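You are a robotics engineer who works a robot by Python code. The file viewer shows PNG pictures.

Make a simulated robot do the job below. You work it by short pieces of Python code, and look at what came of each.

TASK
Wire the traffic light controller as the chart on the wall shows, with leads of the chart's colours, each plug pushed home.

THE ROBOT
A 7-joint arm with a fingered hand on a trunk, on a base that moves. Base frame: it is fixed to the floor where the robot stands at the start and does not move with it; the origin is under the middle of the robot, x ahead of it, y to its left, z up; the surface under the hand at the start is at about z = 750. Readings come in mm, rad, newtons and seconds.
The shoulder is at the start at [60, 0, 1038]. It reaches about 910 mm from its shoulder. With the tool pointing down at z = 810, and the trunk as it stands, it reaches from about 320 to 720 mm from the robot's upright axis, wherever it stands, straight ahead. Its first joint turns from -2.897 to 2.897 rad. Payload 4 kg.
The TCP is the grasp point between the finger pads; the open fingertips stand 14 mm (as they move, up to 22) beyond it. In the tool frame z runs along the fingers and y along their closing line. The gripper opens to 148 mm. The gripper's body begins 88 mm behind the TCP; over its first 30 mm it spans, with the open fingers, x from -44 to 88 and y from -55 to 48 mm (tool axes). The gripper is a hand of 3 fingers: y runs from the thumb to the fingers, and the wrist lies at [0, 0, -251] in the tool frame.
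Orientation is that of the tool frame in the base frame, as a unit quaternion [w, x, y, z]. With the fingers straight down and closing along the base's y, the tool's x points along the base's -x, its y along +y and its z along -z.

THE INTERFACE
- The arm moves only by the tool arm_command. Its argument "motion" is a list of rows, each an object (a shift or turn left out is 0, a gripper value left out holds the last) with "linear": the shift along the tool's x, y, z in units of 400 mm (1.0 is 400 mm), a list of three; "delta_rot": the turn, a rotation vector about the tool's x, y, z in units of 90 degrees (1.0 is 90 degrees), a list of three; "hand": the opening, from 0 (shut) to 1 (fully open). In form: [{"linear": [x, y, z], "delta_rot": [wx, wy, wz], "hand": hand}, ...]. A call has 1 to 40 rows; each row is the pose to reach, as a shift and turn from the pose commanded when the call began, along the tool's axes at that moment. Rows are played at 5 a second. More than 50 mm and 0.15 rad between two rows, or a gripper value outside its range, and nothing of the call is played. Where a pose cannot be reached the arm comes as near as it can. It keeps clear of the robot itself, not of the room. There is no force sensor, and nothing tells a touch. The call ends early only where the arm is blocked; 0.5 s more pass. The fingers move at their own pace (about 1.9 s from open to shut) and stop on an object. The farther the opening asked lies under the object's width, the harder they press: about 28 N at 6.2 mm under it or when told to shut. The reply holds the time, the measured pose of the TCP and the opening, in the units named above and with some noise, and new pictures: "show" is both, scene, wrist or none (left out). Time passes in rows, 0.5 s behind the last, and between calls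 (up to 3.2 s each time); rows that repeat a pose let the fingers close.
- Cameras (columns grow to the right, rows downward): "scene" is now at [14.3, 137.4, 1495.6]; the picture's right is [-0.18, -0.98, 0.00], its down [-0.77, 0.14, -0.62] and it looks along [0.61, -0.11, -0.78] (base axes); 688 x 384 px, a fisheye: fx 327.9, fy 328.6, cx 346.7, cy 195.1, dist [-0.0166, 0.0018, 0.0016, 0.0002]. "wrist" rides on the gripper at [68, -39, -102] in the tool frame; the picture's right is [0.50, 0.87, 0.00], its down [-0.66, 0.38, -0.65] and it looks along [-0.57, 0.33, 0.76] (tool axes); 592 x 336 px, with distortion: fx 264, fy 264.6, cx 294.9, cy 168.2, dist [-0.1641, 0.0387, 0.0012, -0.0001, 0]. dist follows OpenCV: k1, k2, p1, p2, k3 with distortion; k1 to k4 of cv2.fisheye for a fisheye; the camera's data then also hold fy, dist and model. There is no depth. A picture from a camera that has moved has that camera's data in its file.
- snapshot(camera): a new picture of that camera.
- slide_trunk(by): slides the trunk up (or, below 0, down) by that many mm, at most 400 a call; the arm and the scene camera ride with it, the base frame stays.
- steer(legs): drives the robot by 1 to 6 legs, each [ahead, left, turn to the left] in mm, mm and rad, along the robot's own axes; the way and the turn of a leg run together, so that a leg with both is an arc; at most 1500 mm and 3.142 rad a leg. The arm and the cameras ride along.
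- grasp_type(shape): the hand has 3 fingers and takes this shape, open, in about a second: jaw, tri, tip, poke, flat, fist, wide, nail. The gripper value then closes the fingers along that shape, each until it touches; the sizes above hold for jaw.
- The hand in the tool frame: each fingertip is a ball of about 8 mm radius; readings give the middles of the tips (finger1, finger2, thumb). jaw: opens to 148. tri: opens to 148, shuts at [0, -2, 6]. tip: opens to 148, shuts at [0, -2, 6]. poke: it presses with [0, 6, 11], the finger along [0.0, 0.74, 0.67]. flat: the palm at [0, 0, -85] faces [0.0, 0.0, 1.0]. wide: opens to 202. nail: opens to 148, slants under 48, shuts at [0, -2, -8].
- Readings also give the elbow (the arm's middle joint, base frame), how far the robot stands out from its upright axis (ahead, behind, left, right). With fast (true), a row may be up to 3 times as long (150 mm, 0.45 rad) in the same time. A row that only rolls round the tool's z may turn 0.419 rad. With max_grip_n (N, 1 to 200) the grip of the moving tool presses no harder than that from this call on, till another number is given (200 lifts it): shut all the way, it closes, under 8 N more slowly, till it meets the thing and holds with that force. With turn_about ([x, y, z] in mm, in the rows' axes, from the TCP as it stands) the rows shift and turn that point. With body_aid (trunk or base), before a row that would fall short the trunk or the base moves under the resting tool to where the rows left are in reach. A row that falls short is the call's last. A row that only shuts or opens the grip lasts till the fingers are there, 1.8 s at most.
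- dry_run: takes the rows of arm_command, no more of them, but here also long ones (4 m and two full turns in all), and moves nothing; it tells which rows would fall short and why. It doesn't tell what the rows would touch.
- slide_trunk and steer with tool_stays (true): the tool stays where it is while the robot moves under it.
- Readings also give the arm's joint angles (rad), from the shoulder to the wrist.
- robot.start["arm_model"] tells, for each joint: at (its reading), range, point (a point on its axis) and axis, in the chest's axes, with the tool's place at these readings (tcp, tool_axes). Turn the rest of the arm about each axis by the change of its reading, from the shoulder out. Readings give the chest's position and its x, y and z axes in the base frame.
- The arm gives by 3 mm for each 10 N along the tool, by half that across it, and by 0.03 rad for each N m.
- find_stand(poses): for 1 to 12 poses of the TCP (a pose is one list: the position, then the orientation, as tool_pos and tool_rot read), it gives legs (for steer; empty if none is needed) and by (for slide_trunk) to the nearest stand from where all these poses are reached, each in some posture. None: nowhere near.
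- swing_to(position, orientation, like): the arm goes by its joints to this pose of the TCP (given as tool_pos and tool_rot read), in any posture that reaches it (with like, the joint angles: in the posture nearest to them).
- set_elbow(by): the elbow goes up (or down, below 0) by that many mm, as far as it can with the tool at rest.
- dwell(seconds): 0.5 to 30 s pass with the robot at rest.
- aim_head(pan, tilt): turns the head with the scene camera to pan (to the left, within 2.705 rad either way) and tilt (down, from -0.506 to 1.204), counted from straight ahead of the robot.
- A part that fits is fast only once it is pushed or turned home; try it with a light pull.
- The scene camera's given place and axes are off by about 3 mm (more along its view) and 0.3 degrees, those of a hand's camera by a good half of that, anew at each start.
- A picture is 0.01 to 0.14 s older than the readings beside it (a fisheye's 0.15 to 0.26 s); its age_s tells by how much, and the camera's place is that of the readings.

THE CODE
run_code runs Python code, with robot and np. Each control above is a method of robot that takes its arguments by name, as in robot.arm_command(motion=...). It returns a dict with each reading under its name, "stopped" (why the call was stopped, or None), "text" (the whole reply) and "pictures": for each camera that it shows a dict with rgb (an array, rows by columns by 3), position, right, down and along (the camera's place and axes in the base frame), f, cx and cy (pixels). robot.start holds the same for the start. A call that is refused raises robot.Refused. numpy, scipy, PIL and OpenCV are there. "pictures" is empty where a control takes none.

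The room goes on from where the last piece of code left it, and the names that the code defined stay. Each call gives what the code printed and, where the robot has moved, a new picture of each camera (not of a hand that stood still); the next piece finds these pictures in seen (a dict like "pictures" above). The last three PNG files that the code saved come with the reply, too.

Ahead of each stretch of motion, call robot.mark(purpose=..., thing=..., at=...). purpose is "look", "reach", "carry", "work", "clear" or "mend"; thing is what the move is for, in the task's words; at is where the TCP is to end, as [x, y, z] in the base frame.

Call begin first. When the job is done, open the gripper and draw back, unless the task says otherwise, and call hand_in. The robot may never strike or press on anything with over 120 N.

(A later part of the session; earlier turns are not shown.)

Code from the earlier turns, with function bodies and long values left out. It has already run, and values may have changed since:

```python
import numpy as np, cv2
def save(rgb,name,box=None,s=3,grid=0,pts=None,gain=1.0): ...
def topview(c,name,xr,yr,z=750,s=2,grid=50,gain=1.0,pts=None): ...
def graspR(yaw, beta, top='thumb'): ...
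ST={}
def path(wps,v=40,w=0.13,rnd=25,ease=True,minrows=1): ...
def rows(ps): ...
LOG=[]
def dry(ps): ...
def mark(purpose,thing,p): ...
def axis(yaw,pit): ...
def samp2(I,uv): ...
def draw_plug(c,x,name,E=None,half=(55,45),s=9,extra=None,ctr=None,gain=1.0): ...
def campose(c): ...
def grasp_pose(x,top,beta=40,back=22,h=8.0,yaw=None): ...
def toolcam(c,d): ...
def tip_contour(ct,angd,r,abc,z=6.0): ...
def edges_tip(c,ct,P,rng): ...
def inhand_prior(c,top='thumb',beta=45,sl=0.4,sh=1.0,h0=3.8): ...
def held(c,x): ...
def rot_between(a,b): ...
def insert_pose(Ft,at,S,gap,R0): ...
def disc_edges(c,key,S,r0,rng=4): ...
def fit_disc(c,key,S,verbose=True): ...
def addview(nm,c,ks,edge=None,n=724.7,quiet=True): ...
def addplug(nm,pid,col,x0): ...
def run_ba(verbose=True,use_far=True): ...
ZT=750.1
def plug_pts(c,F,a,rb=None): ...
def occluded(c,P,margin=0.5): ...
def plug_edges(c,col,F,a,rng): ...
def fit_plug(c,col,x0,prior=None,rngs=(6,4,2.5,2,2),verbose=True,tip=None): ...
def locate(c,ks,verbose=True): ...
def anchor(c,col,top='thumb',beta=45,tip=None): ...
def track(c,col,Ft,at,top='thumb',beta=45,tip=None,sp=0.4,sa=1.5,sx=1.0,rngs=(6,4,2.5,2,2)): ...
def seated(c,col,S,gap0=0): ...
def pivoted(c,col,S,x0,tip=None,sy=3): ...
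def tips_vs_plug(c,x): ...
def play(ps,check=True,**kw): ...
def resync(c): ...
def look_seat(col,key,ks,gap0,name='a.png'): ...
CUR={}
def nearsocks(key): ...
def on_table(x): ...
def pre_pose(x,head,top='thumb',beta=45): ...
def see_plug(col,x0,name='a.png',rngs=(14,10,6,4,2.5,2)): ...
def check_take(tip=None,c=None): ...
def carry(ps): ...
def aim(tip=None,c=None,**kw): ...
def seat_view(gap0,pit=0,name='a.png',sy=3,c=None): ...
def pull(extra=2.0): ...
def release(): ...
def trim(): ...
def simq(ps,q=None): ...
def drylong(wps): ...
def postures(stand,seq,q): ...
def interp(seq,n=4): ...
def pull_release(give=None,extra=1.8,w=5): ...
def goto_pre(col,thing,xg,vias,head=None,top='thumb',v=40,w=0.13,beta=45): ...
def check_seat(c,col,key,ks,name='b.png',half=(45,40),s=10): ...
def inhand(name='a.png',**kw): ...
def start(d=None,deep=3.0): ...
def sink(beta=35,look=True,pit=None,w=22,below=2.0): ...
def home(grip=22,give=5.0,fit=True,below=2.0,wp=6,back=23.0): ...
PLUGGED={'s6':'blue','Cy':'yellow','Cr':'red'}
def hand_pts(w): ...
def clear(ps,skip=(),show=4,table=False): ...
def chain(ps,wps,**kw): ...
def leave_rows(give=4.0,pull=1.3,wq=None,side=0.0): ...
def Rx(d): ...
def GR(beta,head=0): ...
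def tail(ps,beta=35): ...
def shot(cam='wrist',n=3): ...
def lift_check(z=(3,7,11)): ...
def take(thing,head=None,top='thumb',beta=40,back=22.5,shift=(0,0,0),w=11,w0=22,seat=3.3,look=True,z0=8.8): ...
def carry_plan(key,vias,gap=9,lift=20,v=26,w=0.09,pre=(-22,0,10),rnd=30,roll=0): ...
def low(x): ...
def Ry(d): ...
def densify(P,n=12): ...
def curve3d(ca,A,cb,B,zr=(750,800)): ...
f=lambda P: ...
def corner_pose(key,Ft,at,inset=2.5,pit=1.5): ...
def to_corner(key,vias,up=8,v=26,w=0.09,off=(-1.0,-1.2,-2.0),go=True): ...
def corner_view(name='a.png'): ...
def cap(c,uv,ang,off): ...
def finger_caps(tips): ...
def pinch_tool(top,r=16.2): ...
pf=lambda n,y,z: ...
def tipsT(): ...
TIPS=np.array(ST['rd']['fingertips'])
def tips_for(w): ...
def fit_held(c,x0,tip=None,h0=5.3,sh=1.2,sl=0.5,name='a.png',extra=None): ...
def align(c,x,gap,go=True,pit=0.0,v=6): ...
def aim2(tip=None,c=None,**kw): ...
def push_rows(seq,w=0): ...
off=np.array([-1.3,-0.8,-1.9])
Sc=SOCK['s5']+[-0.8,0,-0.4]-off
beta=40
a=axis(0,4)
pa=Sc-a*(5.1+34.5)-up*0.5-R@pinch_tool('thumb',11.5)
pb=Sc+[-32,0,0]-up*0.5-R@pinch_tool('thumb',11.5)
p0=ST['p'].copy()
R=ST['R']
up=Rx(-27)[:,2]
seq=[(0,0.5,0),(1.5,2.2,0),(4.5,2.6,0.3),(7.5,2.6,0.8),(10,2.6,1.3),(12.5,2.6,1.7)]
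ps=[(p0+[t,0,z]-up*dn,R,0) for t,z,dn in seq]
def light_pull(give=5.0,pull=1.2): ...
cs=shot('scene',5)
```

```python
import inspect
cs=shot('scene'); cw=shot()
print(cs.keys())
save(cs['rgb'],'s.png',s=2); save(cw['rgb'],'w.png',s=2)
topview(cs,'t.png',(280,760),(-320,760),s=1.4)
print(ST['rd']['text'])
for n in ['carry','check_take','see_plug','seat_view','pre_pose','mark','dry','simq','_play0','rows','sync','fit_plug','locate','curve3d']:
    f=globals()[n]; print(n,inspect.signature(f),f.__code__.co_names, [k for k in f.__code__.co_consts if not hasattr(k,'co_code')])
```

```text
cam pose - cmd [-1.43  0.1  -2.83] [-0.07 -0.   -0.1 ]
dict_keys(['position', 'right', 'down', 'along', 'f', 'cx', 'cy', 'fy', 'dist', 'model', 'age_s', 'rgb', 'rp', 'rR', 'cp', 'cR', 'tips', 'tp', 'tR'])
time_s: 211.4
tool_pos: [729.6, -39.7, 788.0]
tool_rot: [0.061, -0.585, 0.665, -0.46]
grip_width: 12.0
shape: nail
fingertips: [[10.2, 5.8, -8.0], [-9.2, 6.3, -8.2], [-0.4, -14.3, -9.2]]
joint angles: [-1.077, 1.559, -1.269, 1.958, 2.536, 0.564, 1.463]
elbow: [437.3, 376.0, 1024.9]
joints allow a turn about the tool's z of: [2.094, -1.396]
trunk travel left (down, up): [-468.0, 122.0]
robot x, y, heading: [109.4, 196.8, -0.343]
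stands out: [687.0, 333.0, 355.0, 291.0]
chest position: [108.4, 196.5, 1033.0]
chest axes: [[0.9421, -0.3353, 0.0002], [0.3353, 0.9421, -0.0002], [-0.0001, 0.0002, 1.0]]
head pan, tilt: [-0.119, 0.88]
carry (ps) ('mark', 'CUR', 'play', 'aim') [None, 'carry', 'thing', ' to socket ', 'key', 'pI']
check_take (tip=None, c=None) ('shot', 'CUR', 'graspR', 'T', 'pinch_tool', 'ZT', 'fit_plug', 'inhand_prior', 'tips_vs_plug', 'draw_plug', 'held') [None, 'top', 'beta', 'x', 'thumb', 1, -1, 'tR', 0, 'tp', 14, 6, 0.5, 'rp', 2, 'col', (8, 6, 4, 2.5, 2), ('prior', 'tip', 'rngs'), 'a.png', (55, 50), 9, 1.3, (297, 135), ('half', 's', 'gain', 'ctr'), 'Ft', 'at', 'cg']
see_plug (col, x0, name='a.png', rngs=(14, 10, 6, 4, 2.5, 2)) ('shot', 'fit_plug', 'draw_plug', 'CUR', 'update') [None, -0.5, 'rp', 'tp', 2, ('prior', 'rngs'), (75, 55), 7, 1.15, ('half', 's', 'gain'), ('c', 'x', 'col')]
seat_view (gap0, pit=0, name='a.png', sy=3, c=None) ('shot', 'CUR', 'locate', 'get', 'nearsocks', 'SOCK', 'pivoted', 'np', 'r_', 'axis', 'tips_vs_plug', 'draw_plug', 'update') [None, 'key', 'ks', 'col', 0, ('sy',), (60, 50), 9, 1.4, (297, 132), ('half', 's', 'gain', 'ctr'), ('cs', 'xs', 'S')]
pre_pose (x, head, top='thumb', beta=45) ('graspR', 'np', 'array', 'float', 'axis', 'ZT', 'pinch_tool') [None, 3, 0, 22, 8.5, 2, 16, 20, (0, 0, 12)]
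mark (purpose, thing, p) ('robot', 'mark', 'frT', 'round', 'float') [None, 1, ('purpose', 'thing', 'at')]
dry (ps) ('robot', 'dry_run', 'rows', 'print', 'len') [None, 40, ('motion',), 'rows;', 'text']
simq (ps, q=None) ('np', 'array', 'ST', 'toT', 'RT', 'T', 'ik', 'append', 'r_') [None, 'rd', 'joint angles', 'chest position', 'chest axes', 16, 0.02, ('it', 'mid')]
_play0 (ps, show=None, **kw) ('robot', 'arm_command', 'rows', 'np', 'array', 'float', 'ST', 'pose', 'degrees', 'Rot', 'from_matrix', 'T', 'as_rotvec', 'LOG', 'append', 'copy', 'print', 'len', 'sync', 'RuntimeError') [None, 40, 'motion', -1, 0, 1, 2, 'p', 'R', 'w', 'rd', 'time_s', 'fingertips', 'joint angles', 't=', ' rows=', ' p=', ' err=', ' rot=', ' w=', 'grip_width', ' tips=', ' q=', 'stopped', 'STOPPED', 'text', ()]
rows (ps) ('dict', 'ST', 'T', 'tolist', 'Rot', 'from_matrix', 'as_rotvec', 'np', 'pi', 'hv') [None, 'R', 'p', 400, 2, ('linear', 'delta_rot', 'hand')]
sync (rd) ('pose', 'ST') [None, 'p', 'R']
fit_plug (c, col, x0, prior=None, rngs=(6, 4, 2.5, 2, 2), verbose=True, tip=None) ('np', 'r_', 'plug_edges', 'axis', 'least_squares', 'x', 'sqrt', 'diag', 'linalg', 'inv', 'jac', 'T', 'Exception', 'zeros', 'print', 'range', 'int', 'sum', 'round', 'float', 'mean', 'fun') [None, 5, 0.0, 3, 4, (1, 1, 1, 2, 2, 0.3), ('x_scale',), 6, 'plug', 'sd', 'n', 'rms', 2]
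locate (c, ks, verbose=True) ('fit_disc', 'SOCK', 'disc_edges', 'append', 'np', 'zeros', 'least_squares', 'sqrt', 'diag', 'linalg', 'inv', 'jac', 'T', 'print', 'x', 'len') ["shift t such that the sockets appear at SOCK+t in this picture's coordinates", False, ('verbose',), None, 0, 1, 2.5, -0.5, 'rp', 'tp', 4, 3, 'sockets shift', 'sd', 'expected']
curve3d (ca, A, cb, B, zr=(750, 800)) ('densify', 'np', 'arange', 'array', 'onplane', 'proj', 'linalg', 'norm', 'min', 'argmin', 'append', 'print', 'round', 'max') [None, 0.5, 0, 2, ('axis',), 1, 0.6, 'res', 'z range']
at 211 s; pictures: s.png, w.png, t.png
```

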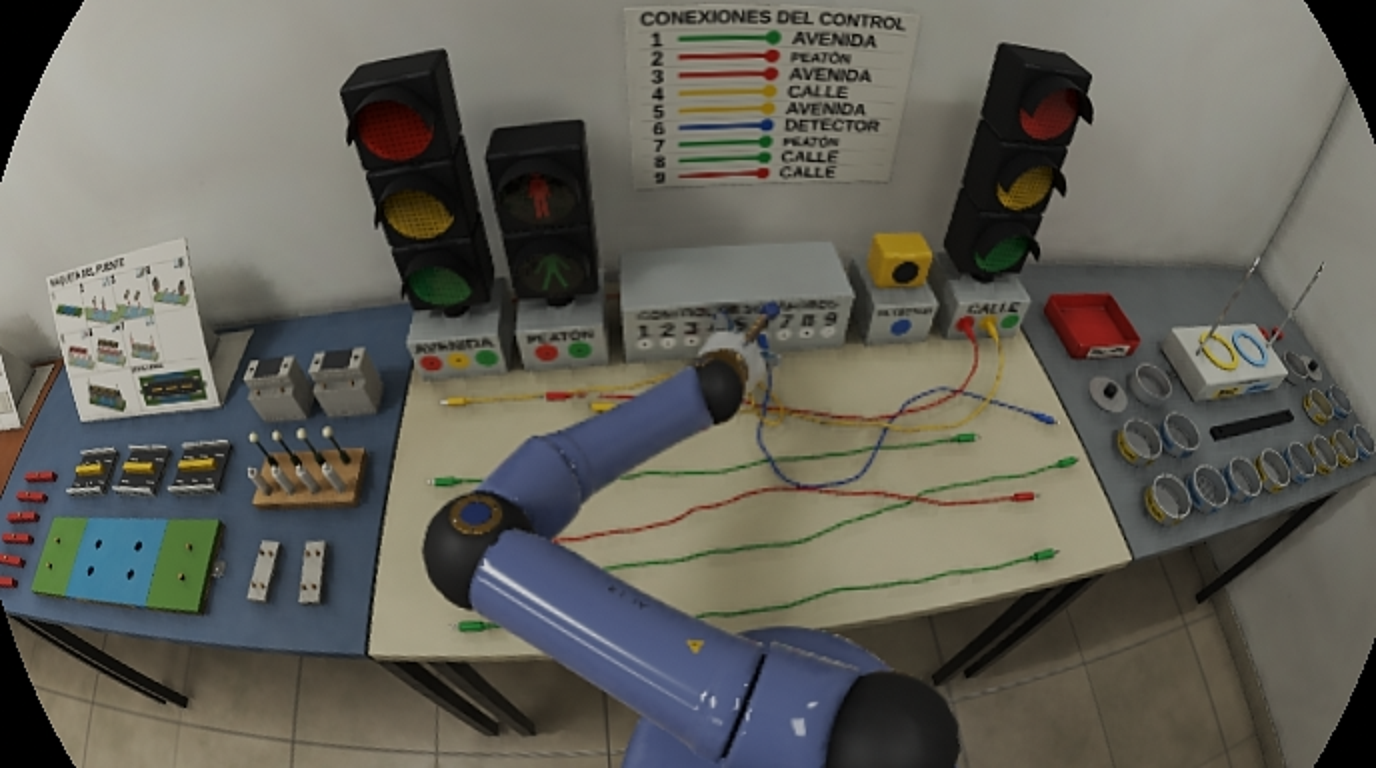

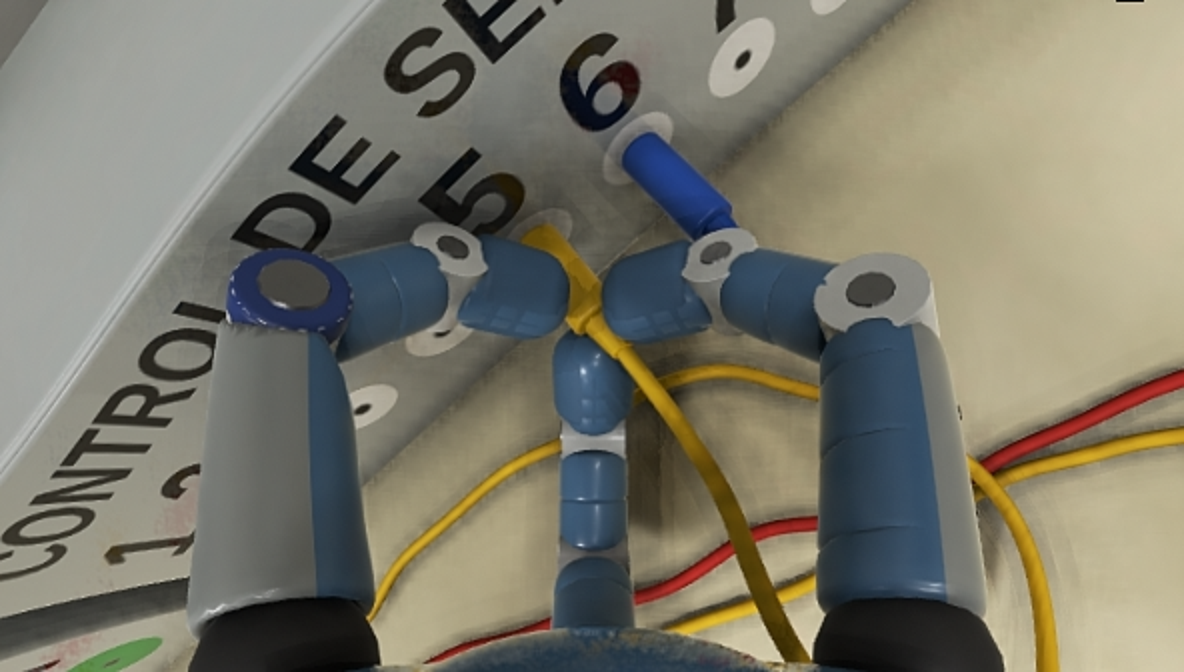

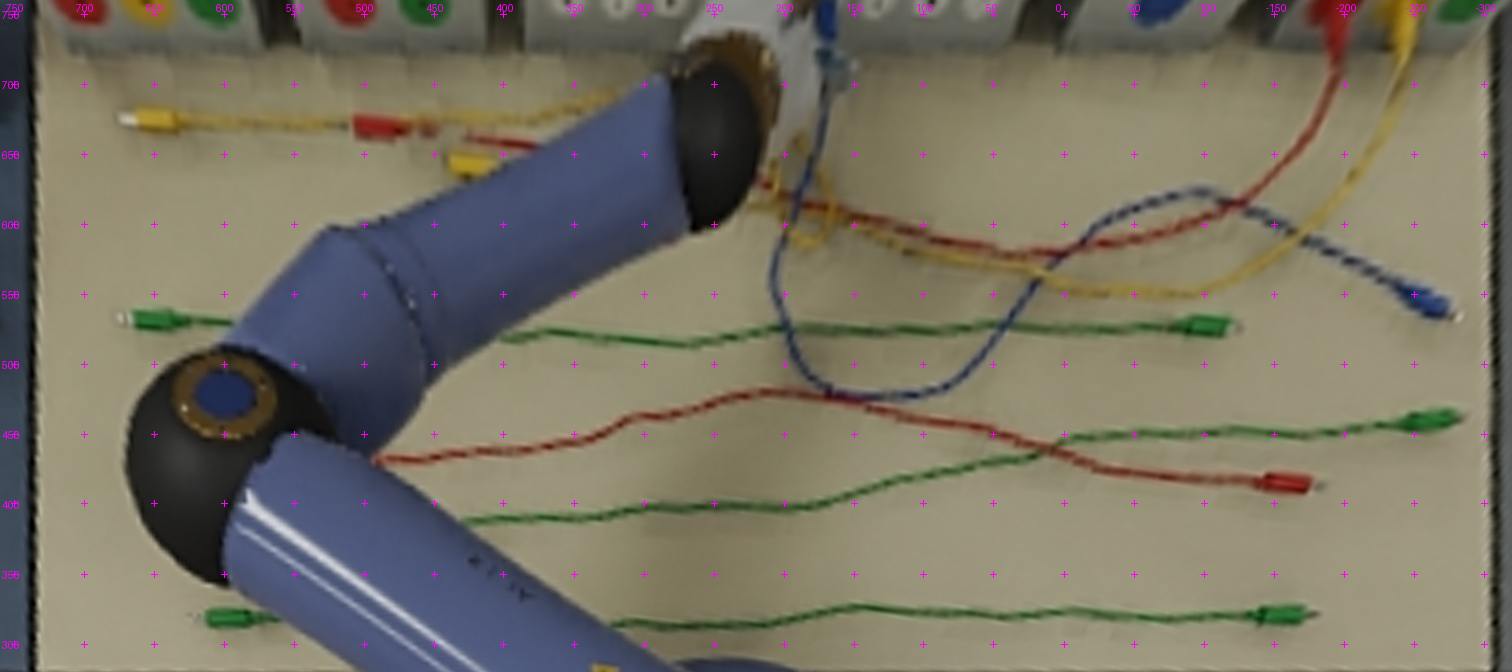

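```python
print(type(LOG[-1]), LOG[-1].keys() if isinstance(LOG[-1],dict) else len(LOG[-1]))
np.set_printoptions(precision=2,suppress=True,linewidth=200)
for L in LOG[-16:]:
    print(L if not isinstance(L,dict) else {k:(np.round(v,2).tolist() if not isinstance(v,(str,dict)) else '') for k,v in L.items()})
print(TIPS, pinch_tool('thumb',19), pinch_tool('thumb',16.2))
check_seat(cw,'blue','s6',['s3','s7','s8'],name='b.png');
```

```text
<class 'tuple'> 7
(184.7, array([635.,  10., 850.]), array([[ 0.26, -0.74,  0.62],
       [-0.97, -0.2 ,  0.17],
       [ 0.  , -0.64, -0.77]]), array([633.63,   9.12, 847.2 ]), array([[ 0.26, -0.74,  0.62],
       [-0.97, -0.2 ,  0.16],
       [ 0.  , -0.64, -0.77]]), [[22.8, 12.6, -8.3], [-21.9, 12.8, -7.3], [0.1, -37.0, -1.1]], [-0.246, 1.203, -1.274, 1.827, 1.972, 1.384, 1.222])
(187.6, array([682.42,  18.85, 760.19]), array([[ 0.1 , -0.84,  0.53],
       [-0.99, -0.09,  0.06],
       [ 0.  , -0.53, -0.85]]), array([680.91,  18.45, 758.7 ]), array([[ 0.11, -0.84,  0.53],
       [-0.99, -0.09,  0.06],
       [-0.  , -0.53, -0.85]]), [[6.8, 4.2, -6.7], [-6.3, 3.0, -7.9], [0.5, -7.3, -7.1]], [-0.271, 1.377, -1.19, 1.614, 1.984, 1.143, 1.531])
(188.1, array([682.42,  18.85, 755.69]), array([[ 0.1 , -0.84,  0.53],
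       [-0.99, -0.09,  0.06],
       [ 0.  , -0.53, -0.85]]), array([681.26,  17.19, 757.1 ]), array([[ 0.1 , -0.84,  0.53],
       [-0.99, -0.09,  0.05],
       [ 0.  , -0.53, -0.85]]), [[5.7, 2.6, -7.9], [-6.3, 3.0, -7.9], [0.5, -7.3, -7.1]], [-0.265, 1.381, -1.185, 1.613, 1.99, 1.14, 1.524])
(190.9, array([653.66,  21.59, 782.37]), array([[ 0.17, -0.8 ,  0.58],
       [-0.98, -0.14,  0.1 ],
       [ 0.  , -0.59, -0.81]]), array([652.48,  21.35, 778.9 ]), array([[ 0.17, -0.8 ,  0.58],
       [-0.99, -0.14,  0.1 ],
       [-0.  , -0.59, -0.81]]), [[15.6, 8.9, -7.9], [-16.7, 8.5, -8.2], [0.1, -18.9, -8.2]], [-0.281, 1.321, -1.197, 1.772, 2.056, 1.243, 1.326])
(192.5, array([670.93,  43.49, 759.5 ]), array([[ 0.58, -0.66,  0.48],
       [-0.82, -0.47,  0.34],
       [ 0.  , -0.59, -0.81]]), array([668.54,  42.03, 757.9 ]), array([[ 0.58, -0.66,  0.48],
       [-0.82, -0.47,  0.34],
       [-0.  , -0.59, -0.81]]), [[15.6, 8.9, -7.9], [-16.7, 8.5, -8.2], [0.1, -18.9, -8.2]], [-0.131, 1.395, -1.157, 1.503, 1.946, 1.436, 1.086])
(193.2, array([670.93,  43.49, 758.3 ]), array([[ 0.58, -0.66,  0.48],
       [-0.82, -0.47,  0.34],
       [ 0.  , -0.59, -0.81]]), array([668.73,  40.93, 757.4 ]), array([[ 0.57, -0.66,  0.48],
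       [-0.82, -0.46,  0.34],
       [-0.  , -0.59, -0.81]]), [[12.1, 5.9, -8.2], [-13.2, 6.3, -8.2], [-0.3, -11.5, -8.1]], [-0.129, 1.396, -1.155, 1.499, 1.948, 1.433, 1.087])
(194.0, array([670.93,  43.49, 773.5 ]), array([[ 0.58, -0.66,  0.48],
       [-0.82, -0.47,  0.34],
       [ 0.  , -0.59, -0.81]]), array([669.31,  41.68, 771.8 ]), array([[ 0.57, -0.66,  0.48],
       [-0.82, -0.46,  0.34],
       [-0.  , -0.59, -0.81]]), [[12.1, 5.9, -8.2], [-12.5, 5.8, -7.8], [-0.5, -10.4, -10.3]], [-0.14, 1.384, -1.182, 1.51, 1.941, 1.456, 1.1])
(197.1, array([670.93,  43.49, 773.5 ]), array([[ 0.58, -0.66,  0.48],
       [-0.82, -0.47,  0.34],
       [ 0.  , -0.59, -0.81]]), array([669.31,  41.68, 771.8 ]), array([[ 0.57, -0.66,  0.48],
       [-0.82, -0.46,  0.34],
       [-0.  , -0.59, -0.81]]), [[11.0, 3.6, -8.1], [-12.2, 6.0, -8.0], [-0.3, -7.1, -11.5]], [-0.14, 1.384, -1.182, 1.51, 1.941, 1.456, 1.098])
(200.9, array([684.88, 215.97, 794.39]), array([[ 0.05, -0.78,  0.62],
       [-0.93, -0.27, -0.27],
       [ 0.38, -0.57, -0.73]]), array([684.35, 214.29, 792.8 ]), array([[ 0.05, -0.78,  0.62],
       [-0.92, -0.27, -0.27],
       [ 0.38, -0.56, -0.74]]), [[10.7, 4.4, -8.0], [-13.3, 5.0, -9.1], [0.3, -8.1, -9.5]], [-0.993, 1.36, -1.236, 1.904, 2.037, 0.569, 1.724])
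(202.4, array([690.29, 216.61, 794.77]), array([[ 0.08, -0.67,  0.74],
       [-0.92, -0.33, -0.21],
       [ 0.39, -0.66, -0.64]]), array([688.66, 215.01, 792.7 ]), array([[ 0.08, -0.67,  0.74],
       [-0.92, -0.33, -0.21],
       [ 0.39, -0.66, -0.64]]), [[11.3, 6.7, -8.7], [-12.0, 6.2, -8.3], [0.7, -8.7, -10.5]], [-1.04, 1.508, -1.29, 1.99, 2.438, 0.707, 1.475])
(203.7, array([698.6 , 216.41, 793.46]), array([[ 0.08, -0.67,  0.74],
       [-0.92, -0.33, -0.21],
       [ 0.39, -0.66, -0.64]]), array([695.43, 216.32, 791.3 ]), array([[ 0.08, -0.67,  0.74],
       [-0.92, -0.33, -0.21],
       [ 0.39, -0.66, -0.64]]), [[9.5, 5.4, -9.7], [-12.6, 4.4, -8.5], [0.0, -8.4, -10.9]], [-1.025, 1.504, -1.285, 1.96, 2.424, 0.691, 1.484])
(205.1, array([701.3 , 215.31, 795.86]), array([[ 0.08, -0.67,  0.74],
       [-0.92, -0.33, -0.21],
       [ 0.39, -0.66, -0.64]]), array([699.81, 214.83, 794.8 ]), array([[ 0.08, -0.67,  0.74],
       [-0.92, -0.33, -0.21],
       [ 0.39, -0.66, -0.64]]), [[9.5, 5.4, -9.7], [-13.0, 4.3, -9.7], [0.0, -8.4, -10.9]], [-1.014, 1.497, -1.286, 1.951, 2.416, 0.689, 1.482])
(206.8, array([716.1 , 215.28, 795.76]), array([[ 0.07, -0.56,  0.82],
       [-0.92, -0.37, -0.17],
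       [ 0.4 , -0.74, -0.54]]), array([710.21, 216.09, 795.9 ]), array([[ 0.08, -0.56,  0.82],
       [-0.91, -0.37, -0.17],
       [ 0.4 , -0.74, -0.54]]), [[7.0, 4.3, -12.1], [-7.3, 1.8, -11.3], [0.5, -3.9, -12.0]], [-1.03, 1.628, -1.309, 1.972, 2.698, 0.777, 1.37])
(208.4, array([693.13, 214.55, 787.16]), array([[-0.  , -0.64,  0.77],
       [-0.89, -0.35, -0.29],
       [ 0.45, -0.68, -0.57]]), array([692.3 , 212.94, 785.5 ]), array([[-0.  , -0.64,  0.77],
       [-0.89, -0.35, -0.3 ],
       [ 0.46, -0.68, -0.57]]), [[14.3, 8.9, -8.2], [-14.1, 9.0, -8.5], [0.0, -18.0, -7.7]], [-1.089, 1.571, -1.271, 1.974, 2.55, 0.574, 1.463])
(210.7, array([705.63, 213.77, 788.25]), array([[-0.  , -0.64,  0.77],
       [-0.89, -0.35, -0.29],
       [ 0.45, -0.68, -0.57]]), array([699.6 , 214.23, 788.5 ]), array([[-0.01, -0.65,  0.76],
       [-0.89, -0.35, -0.3 ],
       [ 0.46, -0.68, -0.57]]), [[9.5, 7.5, -9.2], [-8.6, 7.0, -9.0], [0.5, -14.4, -10.6]], [-1.07, 1.557, -1.267, 1.948, 2.529, 0.559, 1.466])
(211.4, array([699.23, 214.48, 789.64]), array([[-0.  , -0.64,  0.77],
       [-0.89, -0.35, -0.29],
       [ 0.45, -0.68, -0.57]]), array([698.73, 213.7 , 788.  ]), array([[-0.  , -0.64,  0.77],
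       [-0.89, -0.35, -0.29],
       [ 0.46, -0.68, -0.57]]), [[10.2, 5.8, -8.0], [-9.2, 6.3, -8.2], [-0.4, -14.3, -9.2]], [-1.077, 1.559, -1.269, 1.958, 2.536, 0.564, 1.463])
[[ 11.    3.6  -8.1]
 [-12.2   6.   -8. ]
 [ -0.3  -7.1 -11.5]] [ 0.   9.5 -9. ] [ 0.   8.1 -9. ]
sockets shift [-1.08  0.87 -1.08  0.01] sd [0.06 0.05 0.09 0.03] [('s3', 20), ('s7', 48)] expected [-0.47  0.44 -0.6 ]
plug [719.71 180.38 789.02   0.83   1.99  -0.12] sd [0.27 0.09 0.34 0.3  0.9  0.09] n [57, 13, 11, 2] rms 0.48
s6 gap to the face 0.78
at 211 s; pictures: b.png
```

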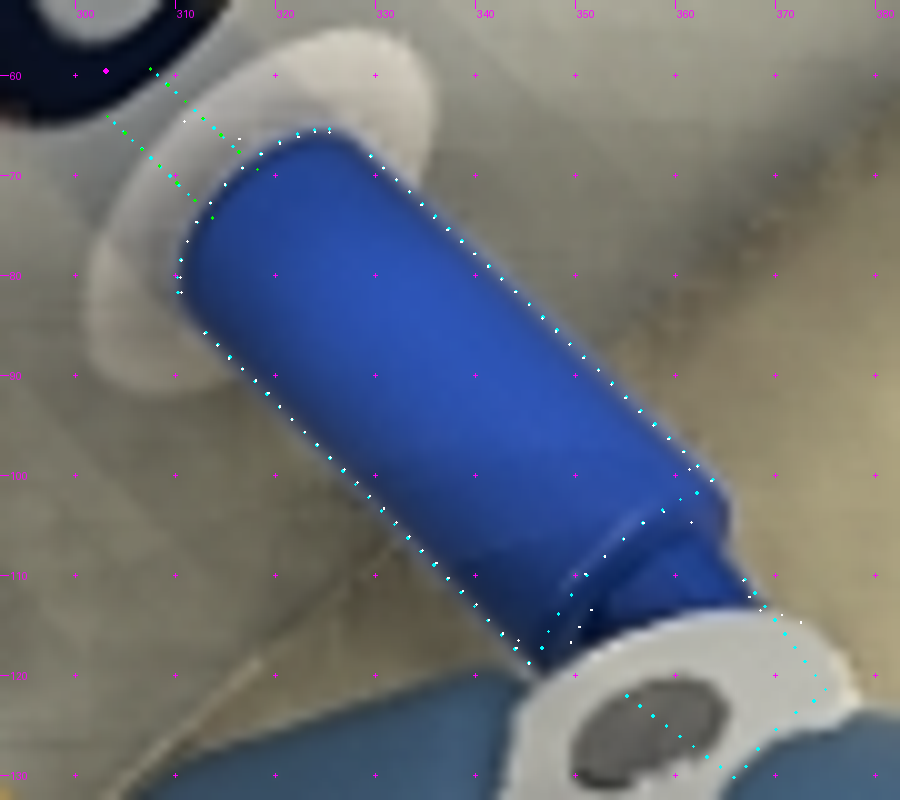

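```python
PM=np.array([0,7.,-8.2])
def shoulder_pose(F,a,off,back=34.5,beta=40,dz=-0.3):
    R=GR(beta); return F-a*back+[0,0,dz]-R@PM-off,R
def leave_wps(w=19,d=26):
    p0,R0=ST['p'].copy(),ST['R']; up=Rx(CUR.get('roll',0))[:,2]
    return [(p0+[-1.5,0,0]+up*0.5,R0,w),(p0+[-5,0,0]+up*3,R0,w)],(p0+[-10,0,0]+up*d*0.8,R0,w)
off=cw['tp']-cw['cp']
r1,wp=leave_wps()
CUR.update(roll=27,key='s6',col='blue',thing='blue lead plug',ks=['s7','s8'])
pS,RS=shoulder_pose(np.array([719.7,180.38,789.02]),axis(0.8,2.0),off)
up=Rx(27)[:,2]
ps=r1+chain(r1,[wp,(np.array([684,199,817.]),GR(42)*1 if False else graspR(0,42,'thumb'),19),(pS+up*19+[-8,0,0],RS,19),(pS,RS,18)],v=14,w=0.13,rnd=8)
for p,R,w in ps: print(p,np.round(np.degrees(np.arcsin(R[2,0])),1),w)
clear(ps,show=6); clear(ps[-1:]); dry(ps); print(simq(ps)[-1])
```

```text
[697.73 214.71 790.08] 27.0 19
[694.23 215.84 792.31] 27.0 19
[693.41 217.16 794.9 ] 27.0 19
[691.   220.95 802.53] 26.9 19
[688.59 220.59 809.18] 23.5 19
[687.23 214.39 811.55] 16.7 19
[685.89 208.02 813.8 ] 9.8 19
[684.63 201.64 815.93] 2.9 19
[684.82 194.86 815.55] -4.0 19
[686.19 187.75 813.11] -10.9 19
[687.58 180.63 810.64] -17.8 19
[689.13 174.08 807.81] -24.4 19
[692.76 174.71 800.32] -27.0 18
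[696.26 178.5  792.9 ] -27.0 18
[697.43 179.76 790.43] -27.0 18
clear: [(1.3, 'CTL', 'th.1', 0), (3.7, 's6', 'f1.0', 0), (4.0, 's5', 'f2.0', 14), (85.3, 'DET', 'cam', 14), (121.6, 'btn', 'cam', 14), (147.7, 'PEA', 'palm', 0)]
clear: [(1.9, 'CTL', 'th.1', 0), (3.8, 's6', 'f1.0', 0), (4.0, 's5', 'f2.0', 0), (85.3, 'DET', 'cam', 0)]
15 rows; every row is in reach
fingertips at the last pose, as now bent (base frame): [[702.0, -77.0, 785.0], [708.0, -61.0, 794.0], [716.0, -80.0, 804.0]]
[-0.22  1.   -0.63  1.92  2.32  1.03  1.3   0.  ]
at 211 s; pictures: scene, wrist
```

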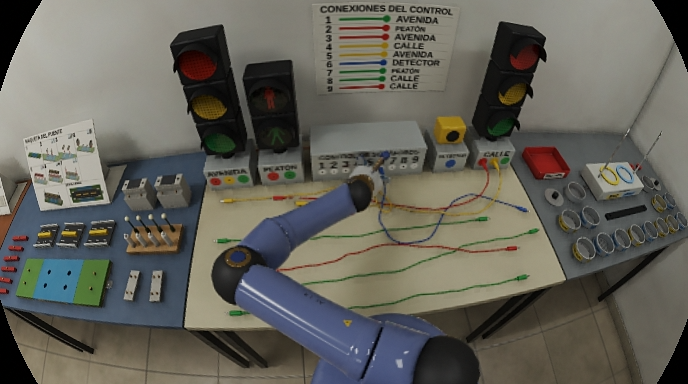

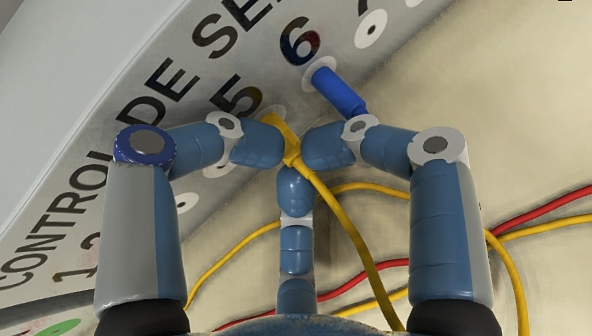

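```python
pS,RS=shoulder_pose(np.array([719.7,180.38,789.02]),axis(0.8,2.0),off,back=36.5)
ps=r1+chain(r1,[wp,(np.array([683,199,818.]),graspR(0,42,'thumb'),19),(pS+up*19+[-7,0,0],RS,19),(pS,RS,17)],v=14,w=0.13,rnd=8)
clear(ps[2:],show=3)
mark('clear','yellow lead plug in socket 5',wp[0]); play(ps[:5])
mark('mend','blue lead plug in socket 6',pS); play(ps[5:])
c=shot(); save(c['rgb'],'w.png',s=2)
x=seat_view(0.6,2,sy=1.0,c=c)
```

```text
clear: [(4.2, 'CTL', 'th.1', 12), (4.3, 's6', 'f1.0', 12), (5.3, 's5', 'f2.0', 12)]
t=212.7 rows=5 p=[688.04 220.21 808.4 ] err=[-0.43 -0.41 -0.89] rot=[-0.29 -0.21 -0.07] w=18.8 tips=[[14.6, 9.0, -8.3], [-14.7, 9.1, -8.9], [-0.1, -17.3, -8.0]] q=[-1.093, 1.477, -1.279, 2.018, 2.499, 0.606, 1.461]
t=215.0 rows=10 p=[694.44 177.73 786.9 ] err=[-0.99 -2.   -3.46] rot=[-0.   -0.2   0.21] w=17.0 tips=[[14.3, 7.9, -8.4], [-13.6, 8.1, -7.7], [0.6, -17.7, -8.2]] q=[-0.499, 1.29, -1.026, 1.922, 2.471, 1.312, 1.602]
cam pose - cmd [-0.4  -0.97 -3.23] [ 0.09 -0.2   0.14]
sockets shift [-1.3   0.46 -1.06  0.02] sd [0.41 0.37 0.28 0.05] [('s7', 48)] expected [0.3  0.52 0.11]
plug [719.49 180.03 789.04  -0.27   1.56   0.11] sd [0.37 0.48 0.26 0.76 0.47 0.11] n [51, 9, 16, 0] rms 0.4
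pin depth 13.21 yaw -0.3 pitch 1.6
  tip behind front 36.1 offset [  0.16 -13.9   -8.07] dist 16.1
  tip behind front 35.6 offset [-0.06 11.22  4.09] dist 11.9
  tip behind front 18.9 offset [ -0.46 -10.45  15.11] dist 18.4
at 215 s; pictures: scene, wrist, w.png, a.png
```

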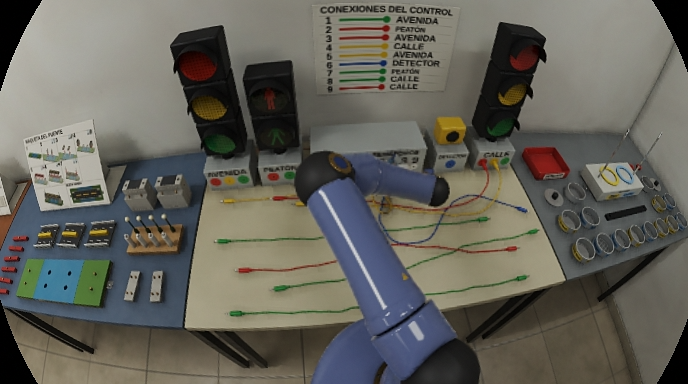

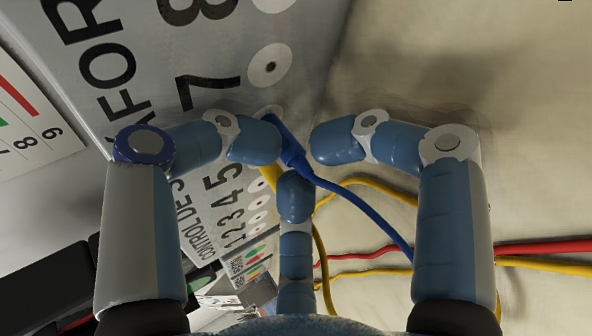

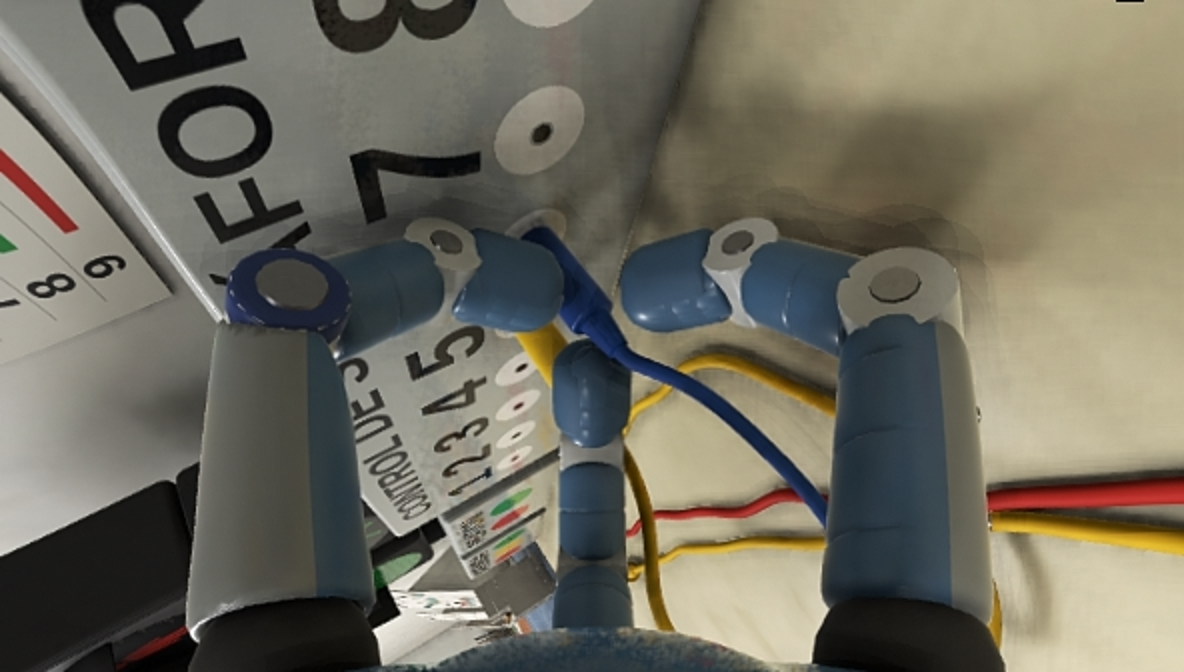

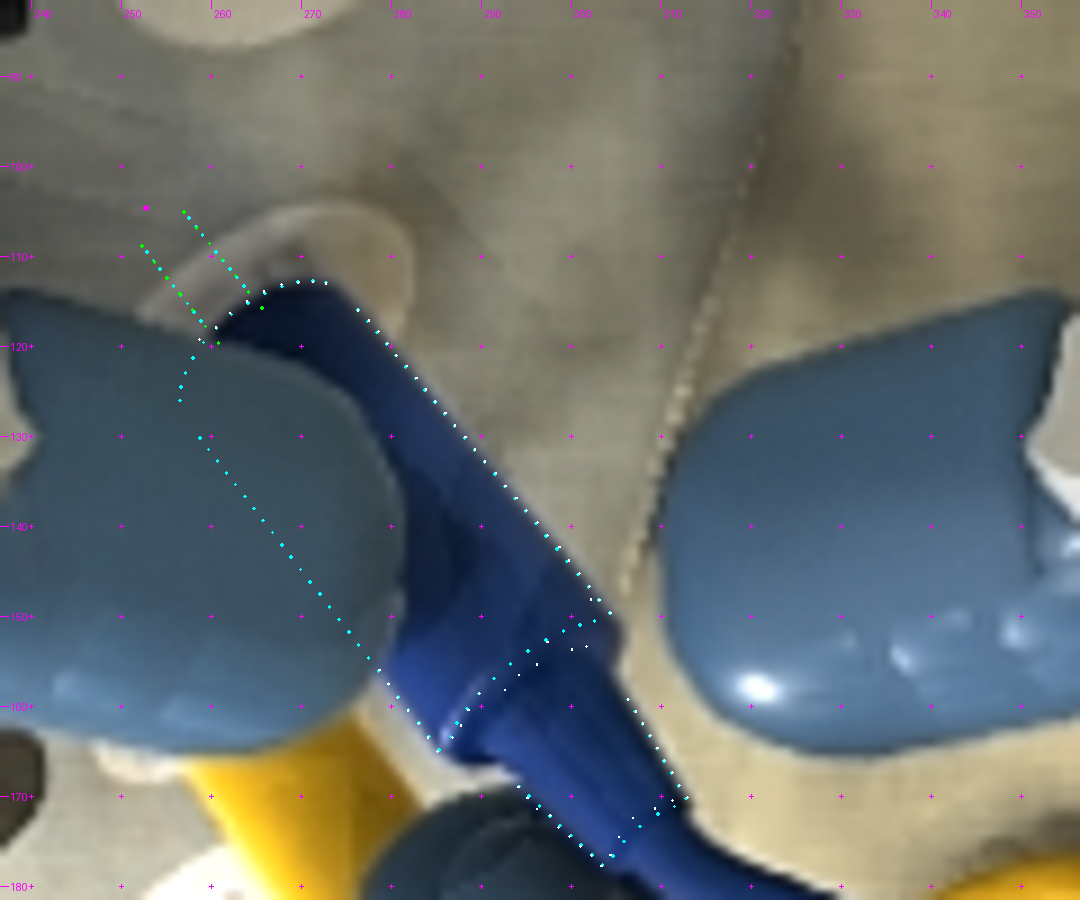

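```python
def press_home(c,x,S,purpose='work',give=5.5,extra=0.0):
    """fingers open astride the sleeve: centre, shut, level the plug and push on its shoulder"""
    a=axis(x[3],x[4]); M=c['tp']+c['tR']@c['tips'][:2].mean(0); s=(x[:3]-M)@a; d=M-(x[:3]-a*s)
    gap=S[0]-x[0]; R=ST['R']; p0=ST['p'].copy(); up=Rx(CUR['roll'])[:,2]
    p1=p0-d-up*0.3
    Mend=S-axis(0,1.5)*(34.5-2.0-give-extra); Mend=Mend-up*0.3*give*0.6
    pE=p0+(Mend-M); pE[1:]+=0
    print('back',round(s,1),'off',d,'gap',round(gap,1),'push',pE-p1)
    L=pE[0]-p1[0]; n=int(np.ceil(L/3.0)); 
    ps=[(p1,R,CUR.get('wo',17)),(p1,R,0)] if np.linalg.norm(d)>0.8 else [(p0,R,0)]
    lev=(pE-p1)*[0,1,1]+up*0.3*give*0.6
    for k in range(1,n+1):
        f=k/n; g=max(0,1-(1-f)*L/give)
        ps.append((p1+[L*f,0,0]+lev*min(1,2*f)-up*0.3*give*0.6*g,R,0))
    mark(purpose,CUR['thing']+' home in socket '+CUR['key'],pE); play(ps,max_grip_n=16)
    return seat_view(0.2,1.5,sy=1.5)
x=press_home(CUR['cs'],CUR['xs'],CUR['S'],'mend')
```

```text
back 35.8 off [ 0.05 -1.34 -1.99] gap 0.8 push [ 9.6   0.12 -0.35]
t=217.3 rows=6 p=[696.13 178.34 791.2 ] err=[-8.86 -2.98 -0.53] rot=[-0.13  0.13  0.2 ] w=6.5 tips=[[10.8, 8.2, -8.1], [-9.6, 7.5, -7.6], [-0.1, -7.5, -10.5]] q=[-0.497, 1.279, -1.026, 1.913, 2.454, 1.299, 1.611]
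cam pose - cmd [-8.69 -2.76 -1.31] [-0.    0.16  0.37]
sockets shift [-1.18 -0.48 -1.2   0.02] sd [0.39 0.36 0.3  0.05] [('s7', 48)] expected [ 0.08  0.11 -0.39]
plug [720.12 179.09 788.84   0.44   0.25  -0.1 ] sd [0.42 0.51 0.31 1.3  0.83 0.16] n [33, 13, 4, 0] rms 0.53
pin depth 13.72 yaw 0.4 pitch 0.2
  tip behind front 35.3 offset [ 0.09 -9.46 -4.1 ] dist 10.3
  tip behind front 34.4 offset [-0.09  8.61  5.35] dist 10.1
  tip behind front 27.0 offset [-0.01 -5.92 12.88] dist 14.2
at 217 s; pictures: scene, wrist, a.png
```

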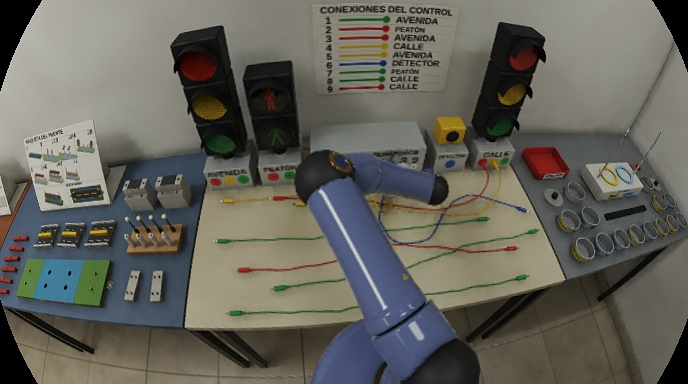

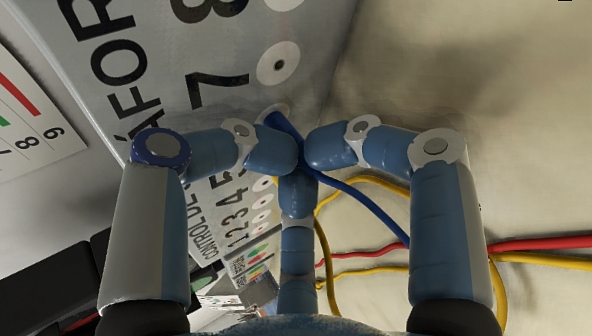

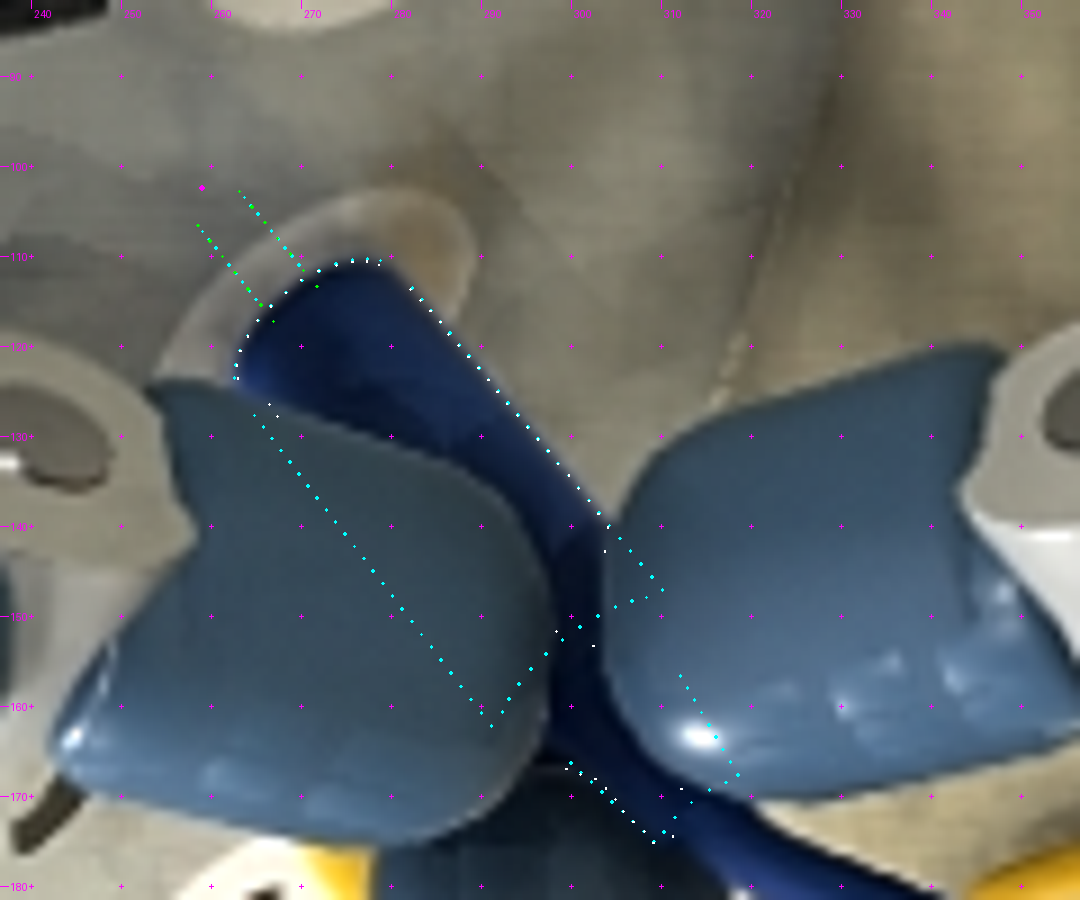

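```python
x=light_pull(7.6,1.2)
```

```text
t=218.1 rows=2 p=[695.64 179.12 792.5 ] err=[-0.55 -1.17 -1.26] rot=[-0.05 -0.19  0.3 ] w=5.6 tips=[[9.8, 7.0, -6.8], [-9.8, 5.7, -8.0], [-0.3, -9.6, -10.3]] q=[-0.497, 1.272, -1.025, 1.927, 2.459, 1.306, 1.599]
cam pose - cmd [-2.3  -0.67 -2.48] [ 0.02 -0.17  0.23]
sockets shift [-2.22  0.86 -1.12  0.03] sd [0.4  0.36 0.3  0.05] [('s7', 48)] expected [-0.87  0.25 -0.61]
plug [719.43 180.49 789.07  -0.09  -0.27  -0.13] sd [0.43 0.51 0.3  1.18 0.73 0.14] n [34, 13, 3, 0] rms 0.5
pin depth 14.08 yaw -0.1 pitch -0.3
  tip behind front 35.2 offset [-0.03 -9.25 -3.32] dist 9.8
  tip behind front 35.4 offset [0.05 7.41 7.16] dist 10.3
  tip behind front 27.3 offset [ 0.06 -7.01 14.66] dist 16.2
at 218 s; pictures: scene, wrist, a.png
```

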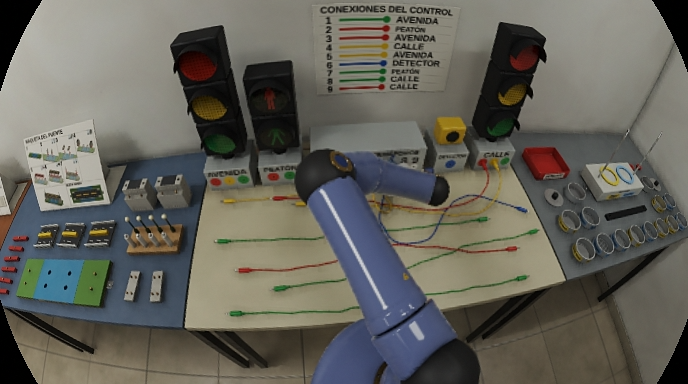

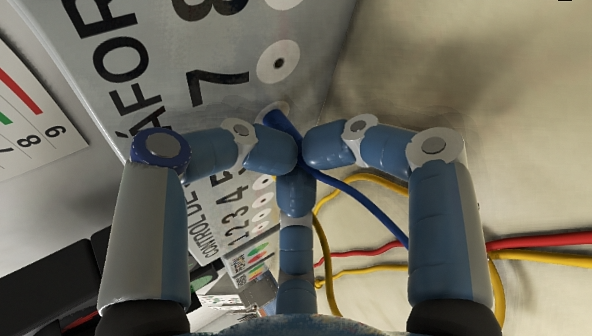

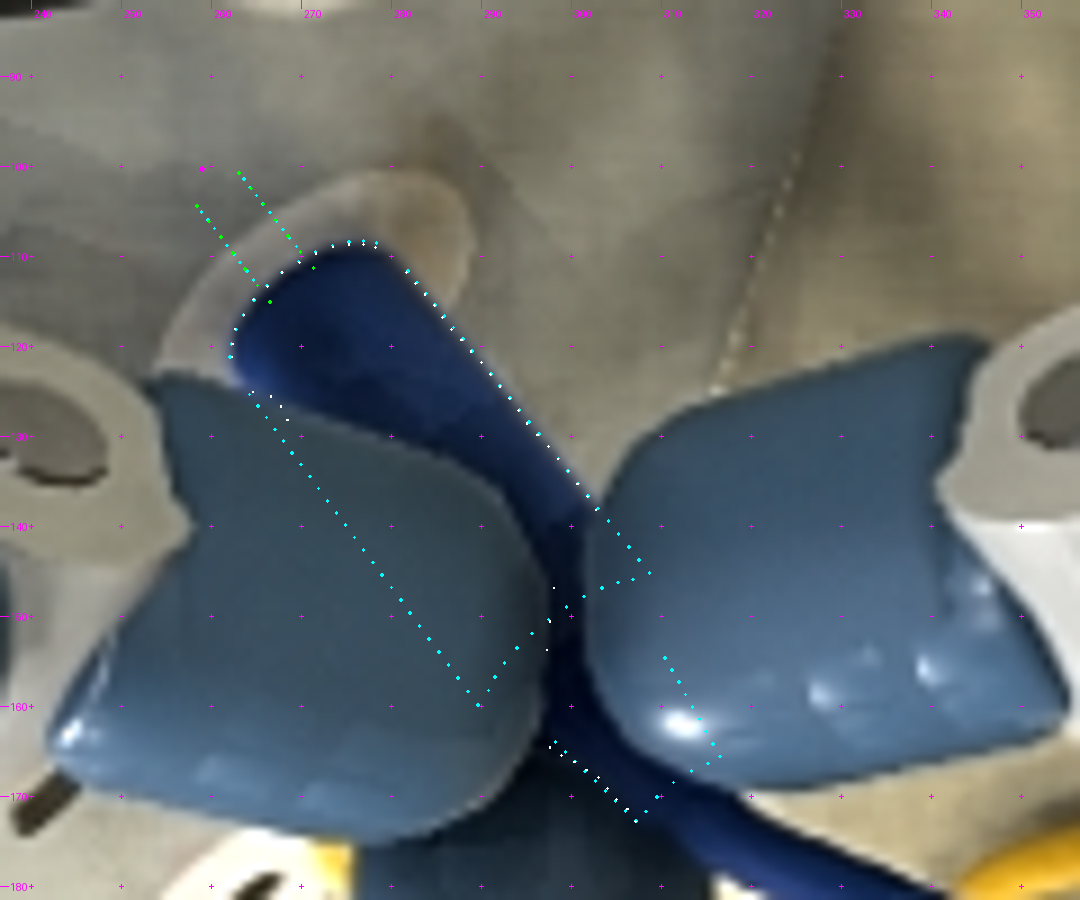

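```python
PT=np.array([0,9.5,-9.])
def nail_pose(x,head,off=(-1.2,-1,-2.5),beta=54,back=23.0,z0=8.7):
    R=graspR(head,beta,'thumb'); P=np.array(x[:3],float)-axis(x[3],0)*back; P[2]=ZT+z0
    return P-np.array(off)-R@PT,R
def plan_pre(xg,vias,head=None,leave=True,v=45,w=0.14,d=30):
    pg,Rg=nail_pose(xg,xg[3] if head is None else head); pB=pg-Rg[:,2]*d*0.6+[0,0,d*0.45]
    if leave:
        r1,wp=leave_wps(); r1=r1+[(0.5*(r1[-1][0]+wp[0]),wp[1],20)]; w0=[(wp[0],wp[1],22)]
    else: r1=[]; w0=[]
    wps=w0+[(np.array(p,float),graspR(h,b,'thumb') if np.ndim(h)==0 else h,22) for p,h,b in vias]+[(pB,Rg,22)]
    ps=r1+(chain(r1,wps,v=v,w=w,rnd=30) if r1 else path(wps,v=v,w=w,rnd=30))
    clear(ps[3:],show=4,table=True); dry(ps); Q=simq(ps); print('q range',Q.min(0),Q.max(0))
    return ps
def go_pre(ps,col,thing,xg,leave=True):
    if leave:
        mark('clear',CUR['thing'],ps[3][0]); 
    k=4 if leave else 0
    if leave: play(ps[:k])
    mark('reach',thing,ps[-1][0]); play(ps[k:]); CUR.update(ks=None,thing=thing,roll=0,top='thumb',beta=54)
    return see_plug(col,np.array(xg,float))
xg=np.array([534,-270,756.1,-113,0.])
ps=plan_pre(xg,[((660,130,850),-10,46),((590,-130,850),-75,54)])
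for p,R,w in ps: print(p,w)
```

```text
clear: [(11.8, 'CTL', 'th.1', 0), (17.6, 's6', 'f1.0', 0), (27.9, 's5', 'f2.0', 0), (29.8, 'table', 'f1.1', 18)]
22 rows; every row is in reach
fingertips at the last pose, as now bent (base frame): [[422.0, -409.0, 789.0], [437.0, -422.0, 789.0], [422.0, -423.0, 800.0]]
q range [-0.57  0.66 -0.95  1.03  1.88 -1.06  1.32  0.  ] [0.68 1.2  0.18 2.07 2.42 1.24 1.89 0.  ]
[694.69 180.06 794.21] 19
[691.19 178.93 796.44] 19
[688.69 174.89 804.37] 20
[686.17 170.85 811.25] 22
[680.64 162.19 820.29] 22
[673.48 151.02 830.59] 22
[666.32 139.86 840.9 ] 22
[658.83 123.57 848.6 ] 22
[650.56  94.95 850.  ] 22
[642.12  63.58 850.  ] 22
[633.67  32.21 850.  ] 22
[625.23   0.84 850.  ] 22
[616.78 -30.53 850.  ] 22
[608.34 -61.9  850.  ] 22
[599.89 -93.27 850.  ] 22
[ 591.3  -123.91  848.54] 22
[ 581.95 -150.68  839.26] 22
[ 572.23 -175.61  826.31] 22
[ 562.52 -200.55  813.36] 22
[ 552.81 -225.49  800.41] 22
[ 545.64 -243.9   790.85] 22
[ 543.25 -250.03  787.67] 22
at 218 s; pictures: scene, wrist
```

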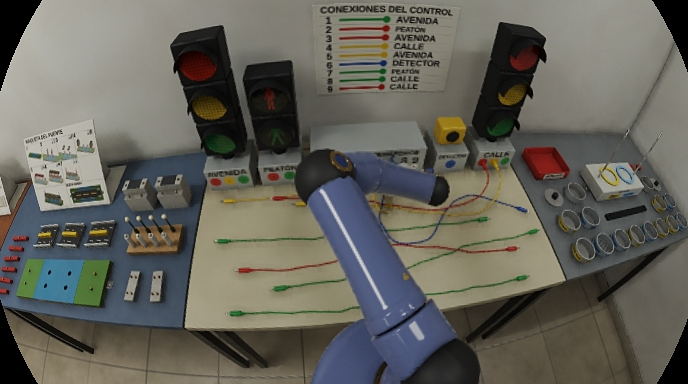

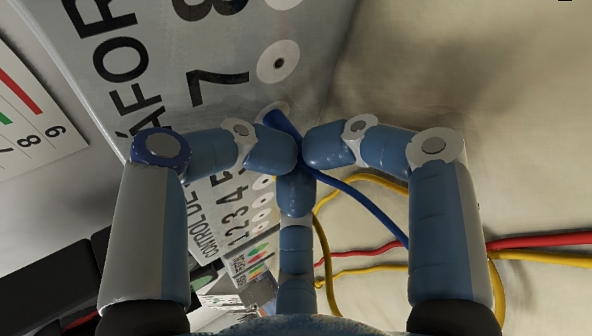

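```python
CUR['thing']='blue lead plug in socket 6'
x=go_pre(ps,'blue','blue lead, free plug',xg)
save(CUR['c']['rgb'],'w.png',s=2)
```

```text
t=219.4 rows=4 p=[686.07 170.93 809.7 ] err=[-0.1   0.08 -1.55] rot=[ 0.12  0.2  -0.09] w=21.0 tips=[[16.2, 9.9, -7.6], [-16.2, 9.0, -7.3], [-0.1, -18.2, -9.6]] q=[-0.511, 1.234, -1.068, 1.969, 2.41, 1.318, 1.614]
t=223.9 rows=18 p=[ 543.12 -251.1   786.  ] err=[-0.13 -1.06 -1.67] rot=[ 0.03  0.03 -0.09] w=21.7 tips=[[16.2, 9.9, -7.6], [-16.2, 9.0, -7.3], [-0.2, -19.0, -9.0]] q=[0.559, 1.136, -0.08, 1.033, 2.463, -0.972, 1.789]
cam pose - cmd [-0.98 -0.42 -2.71] [-0.05 -0.02 -0.1 ]
plug [ 532.24 -263.47  755.52 -120.79    0.05   -0.07] sd [0.15 0.22 0.39 0.48 0.69 0.12] n [27, 13, 2, 18] rms 0.28
at 224 s; pictures: scene, wrist, a.png, w.png
```

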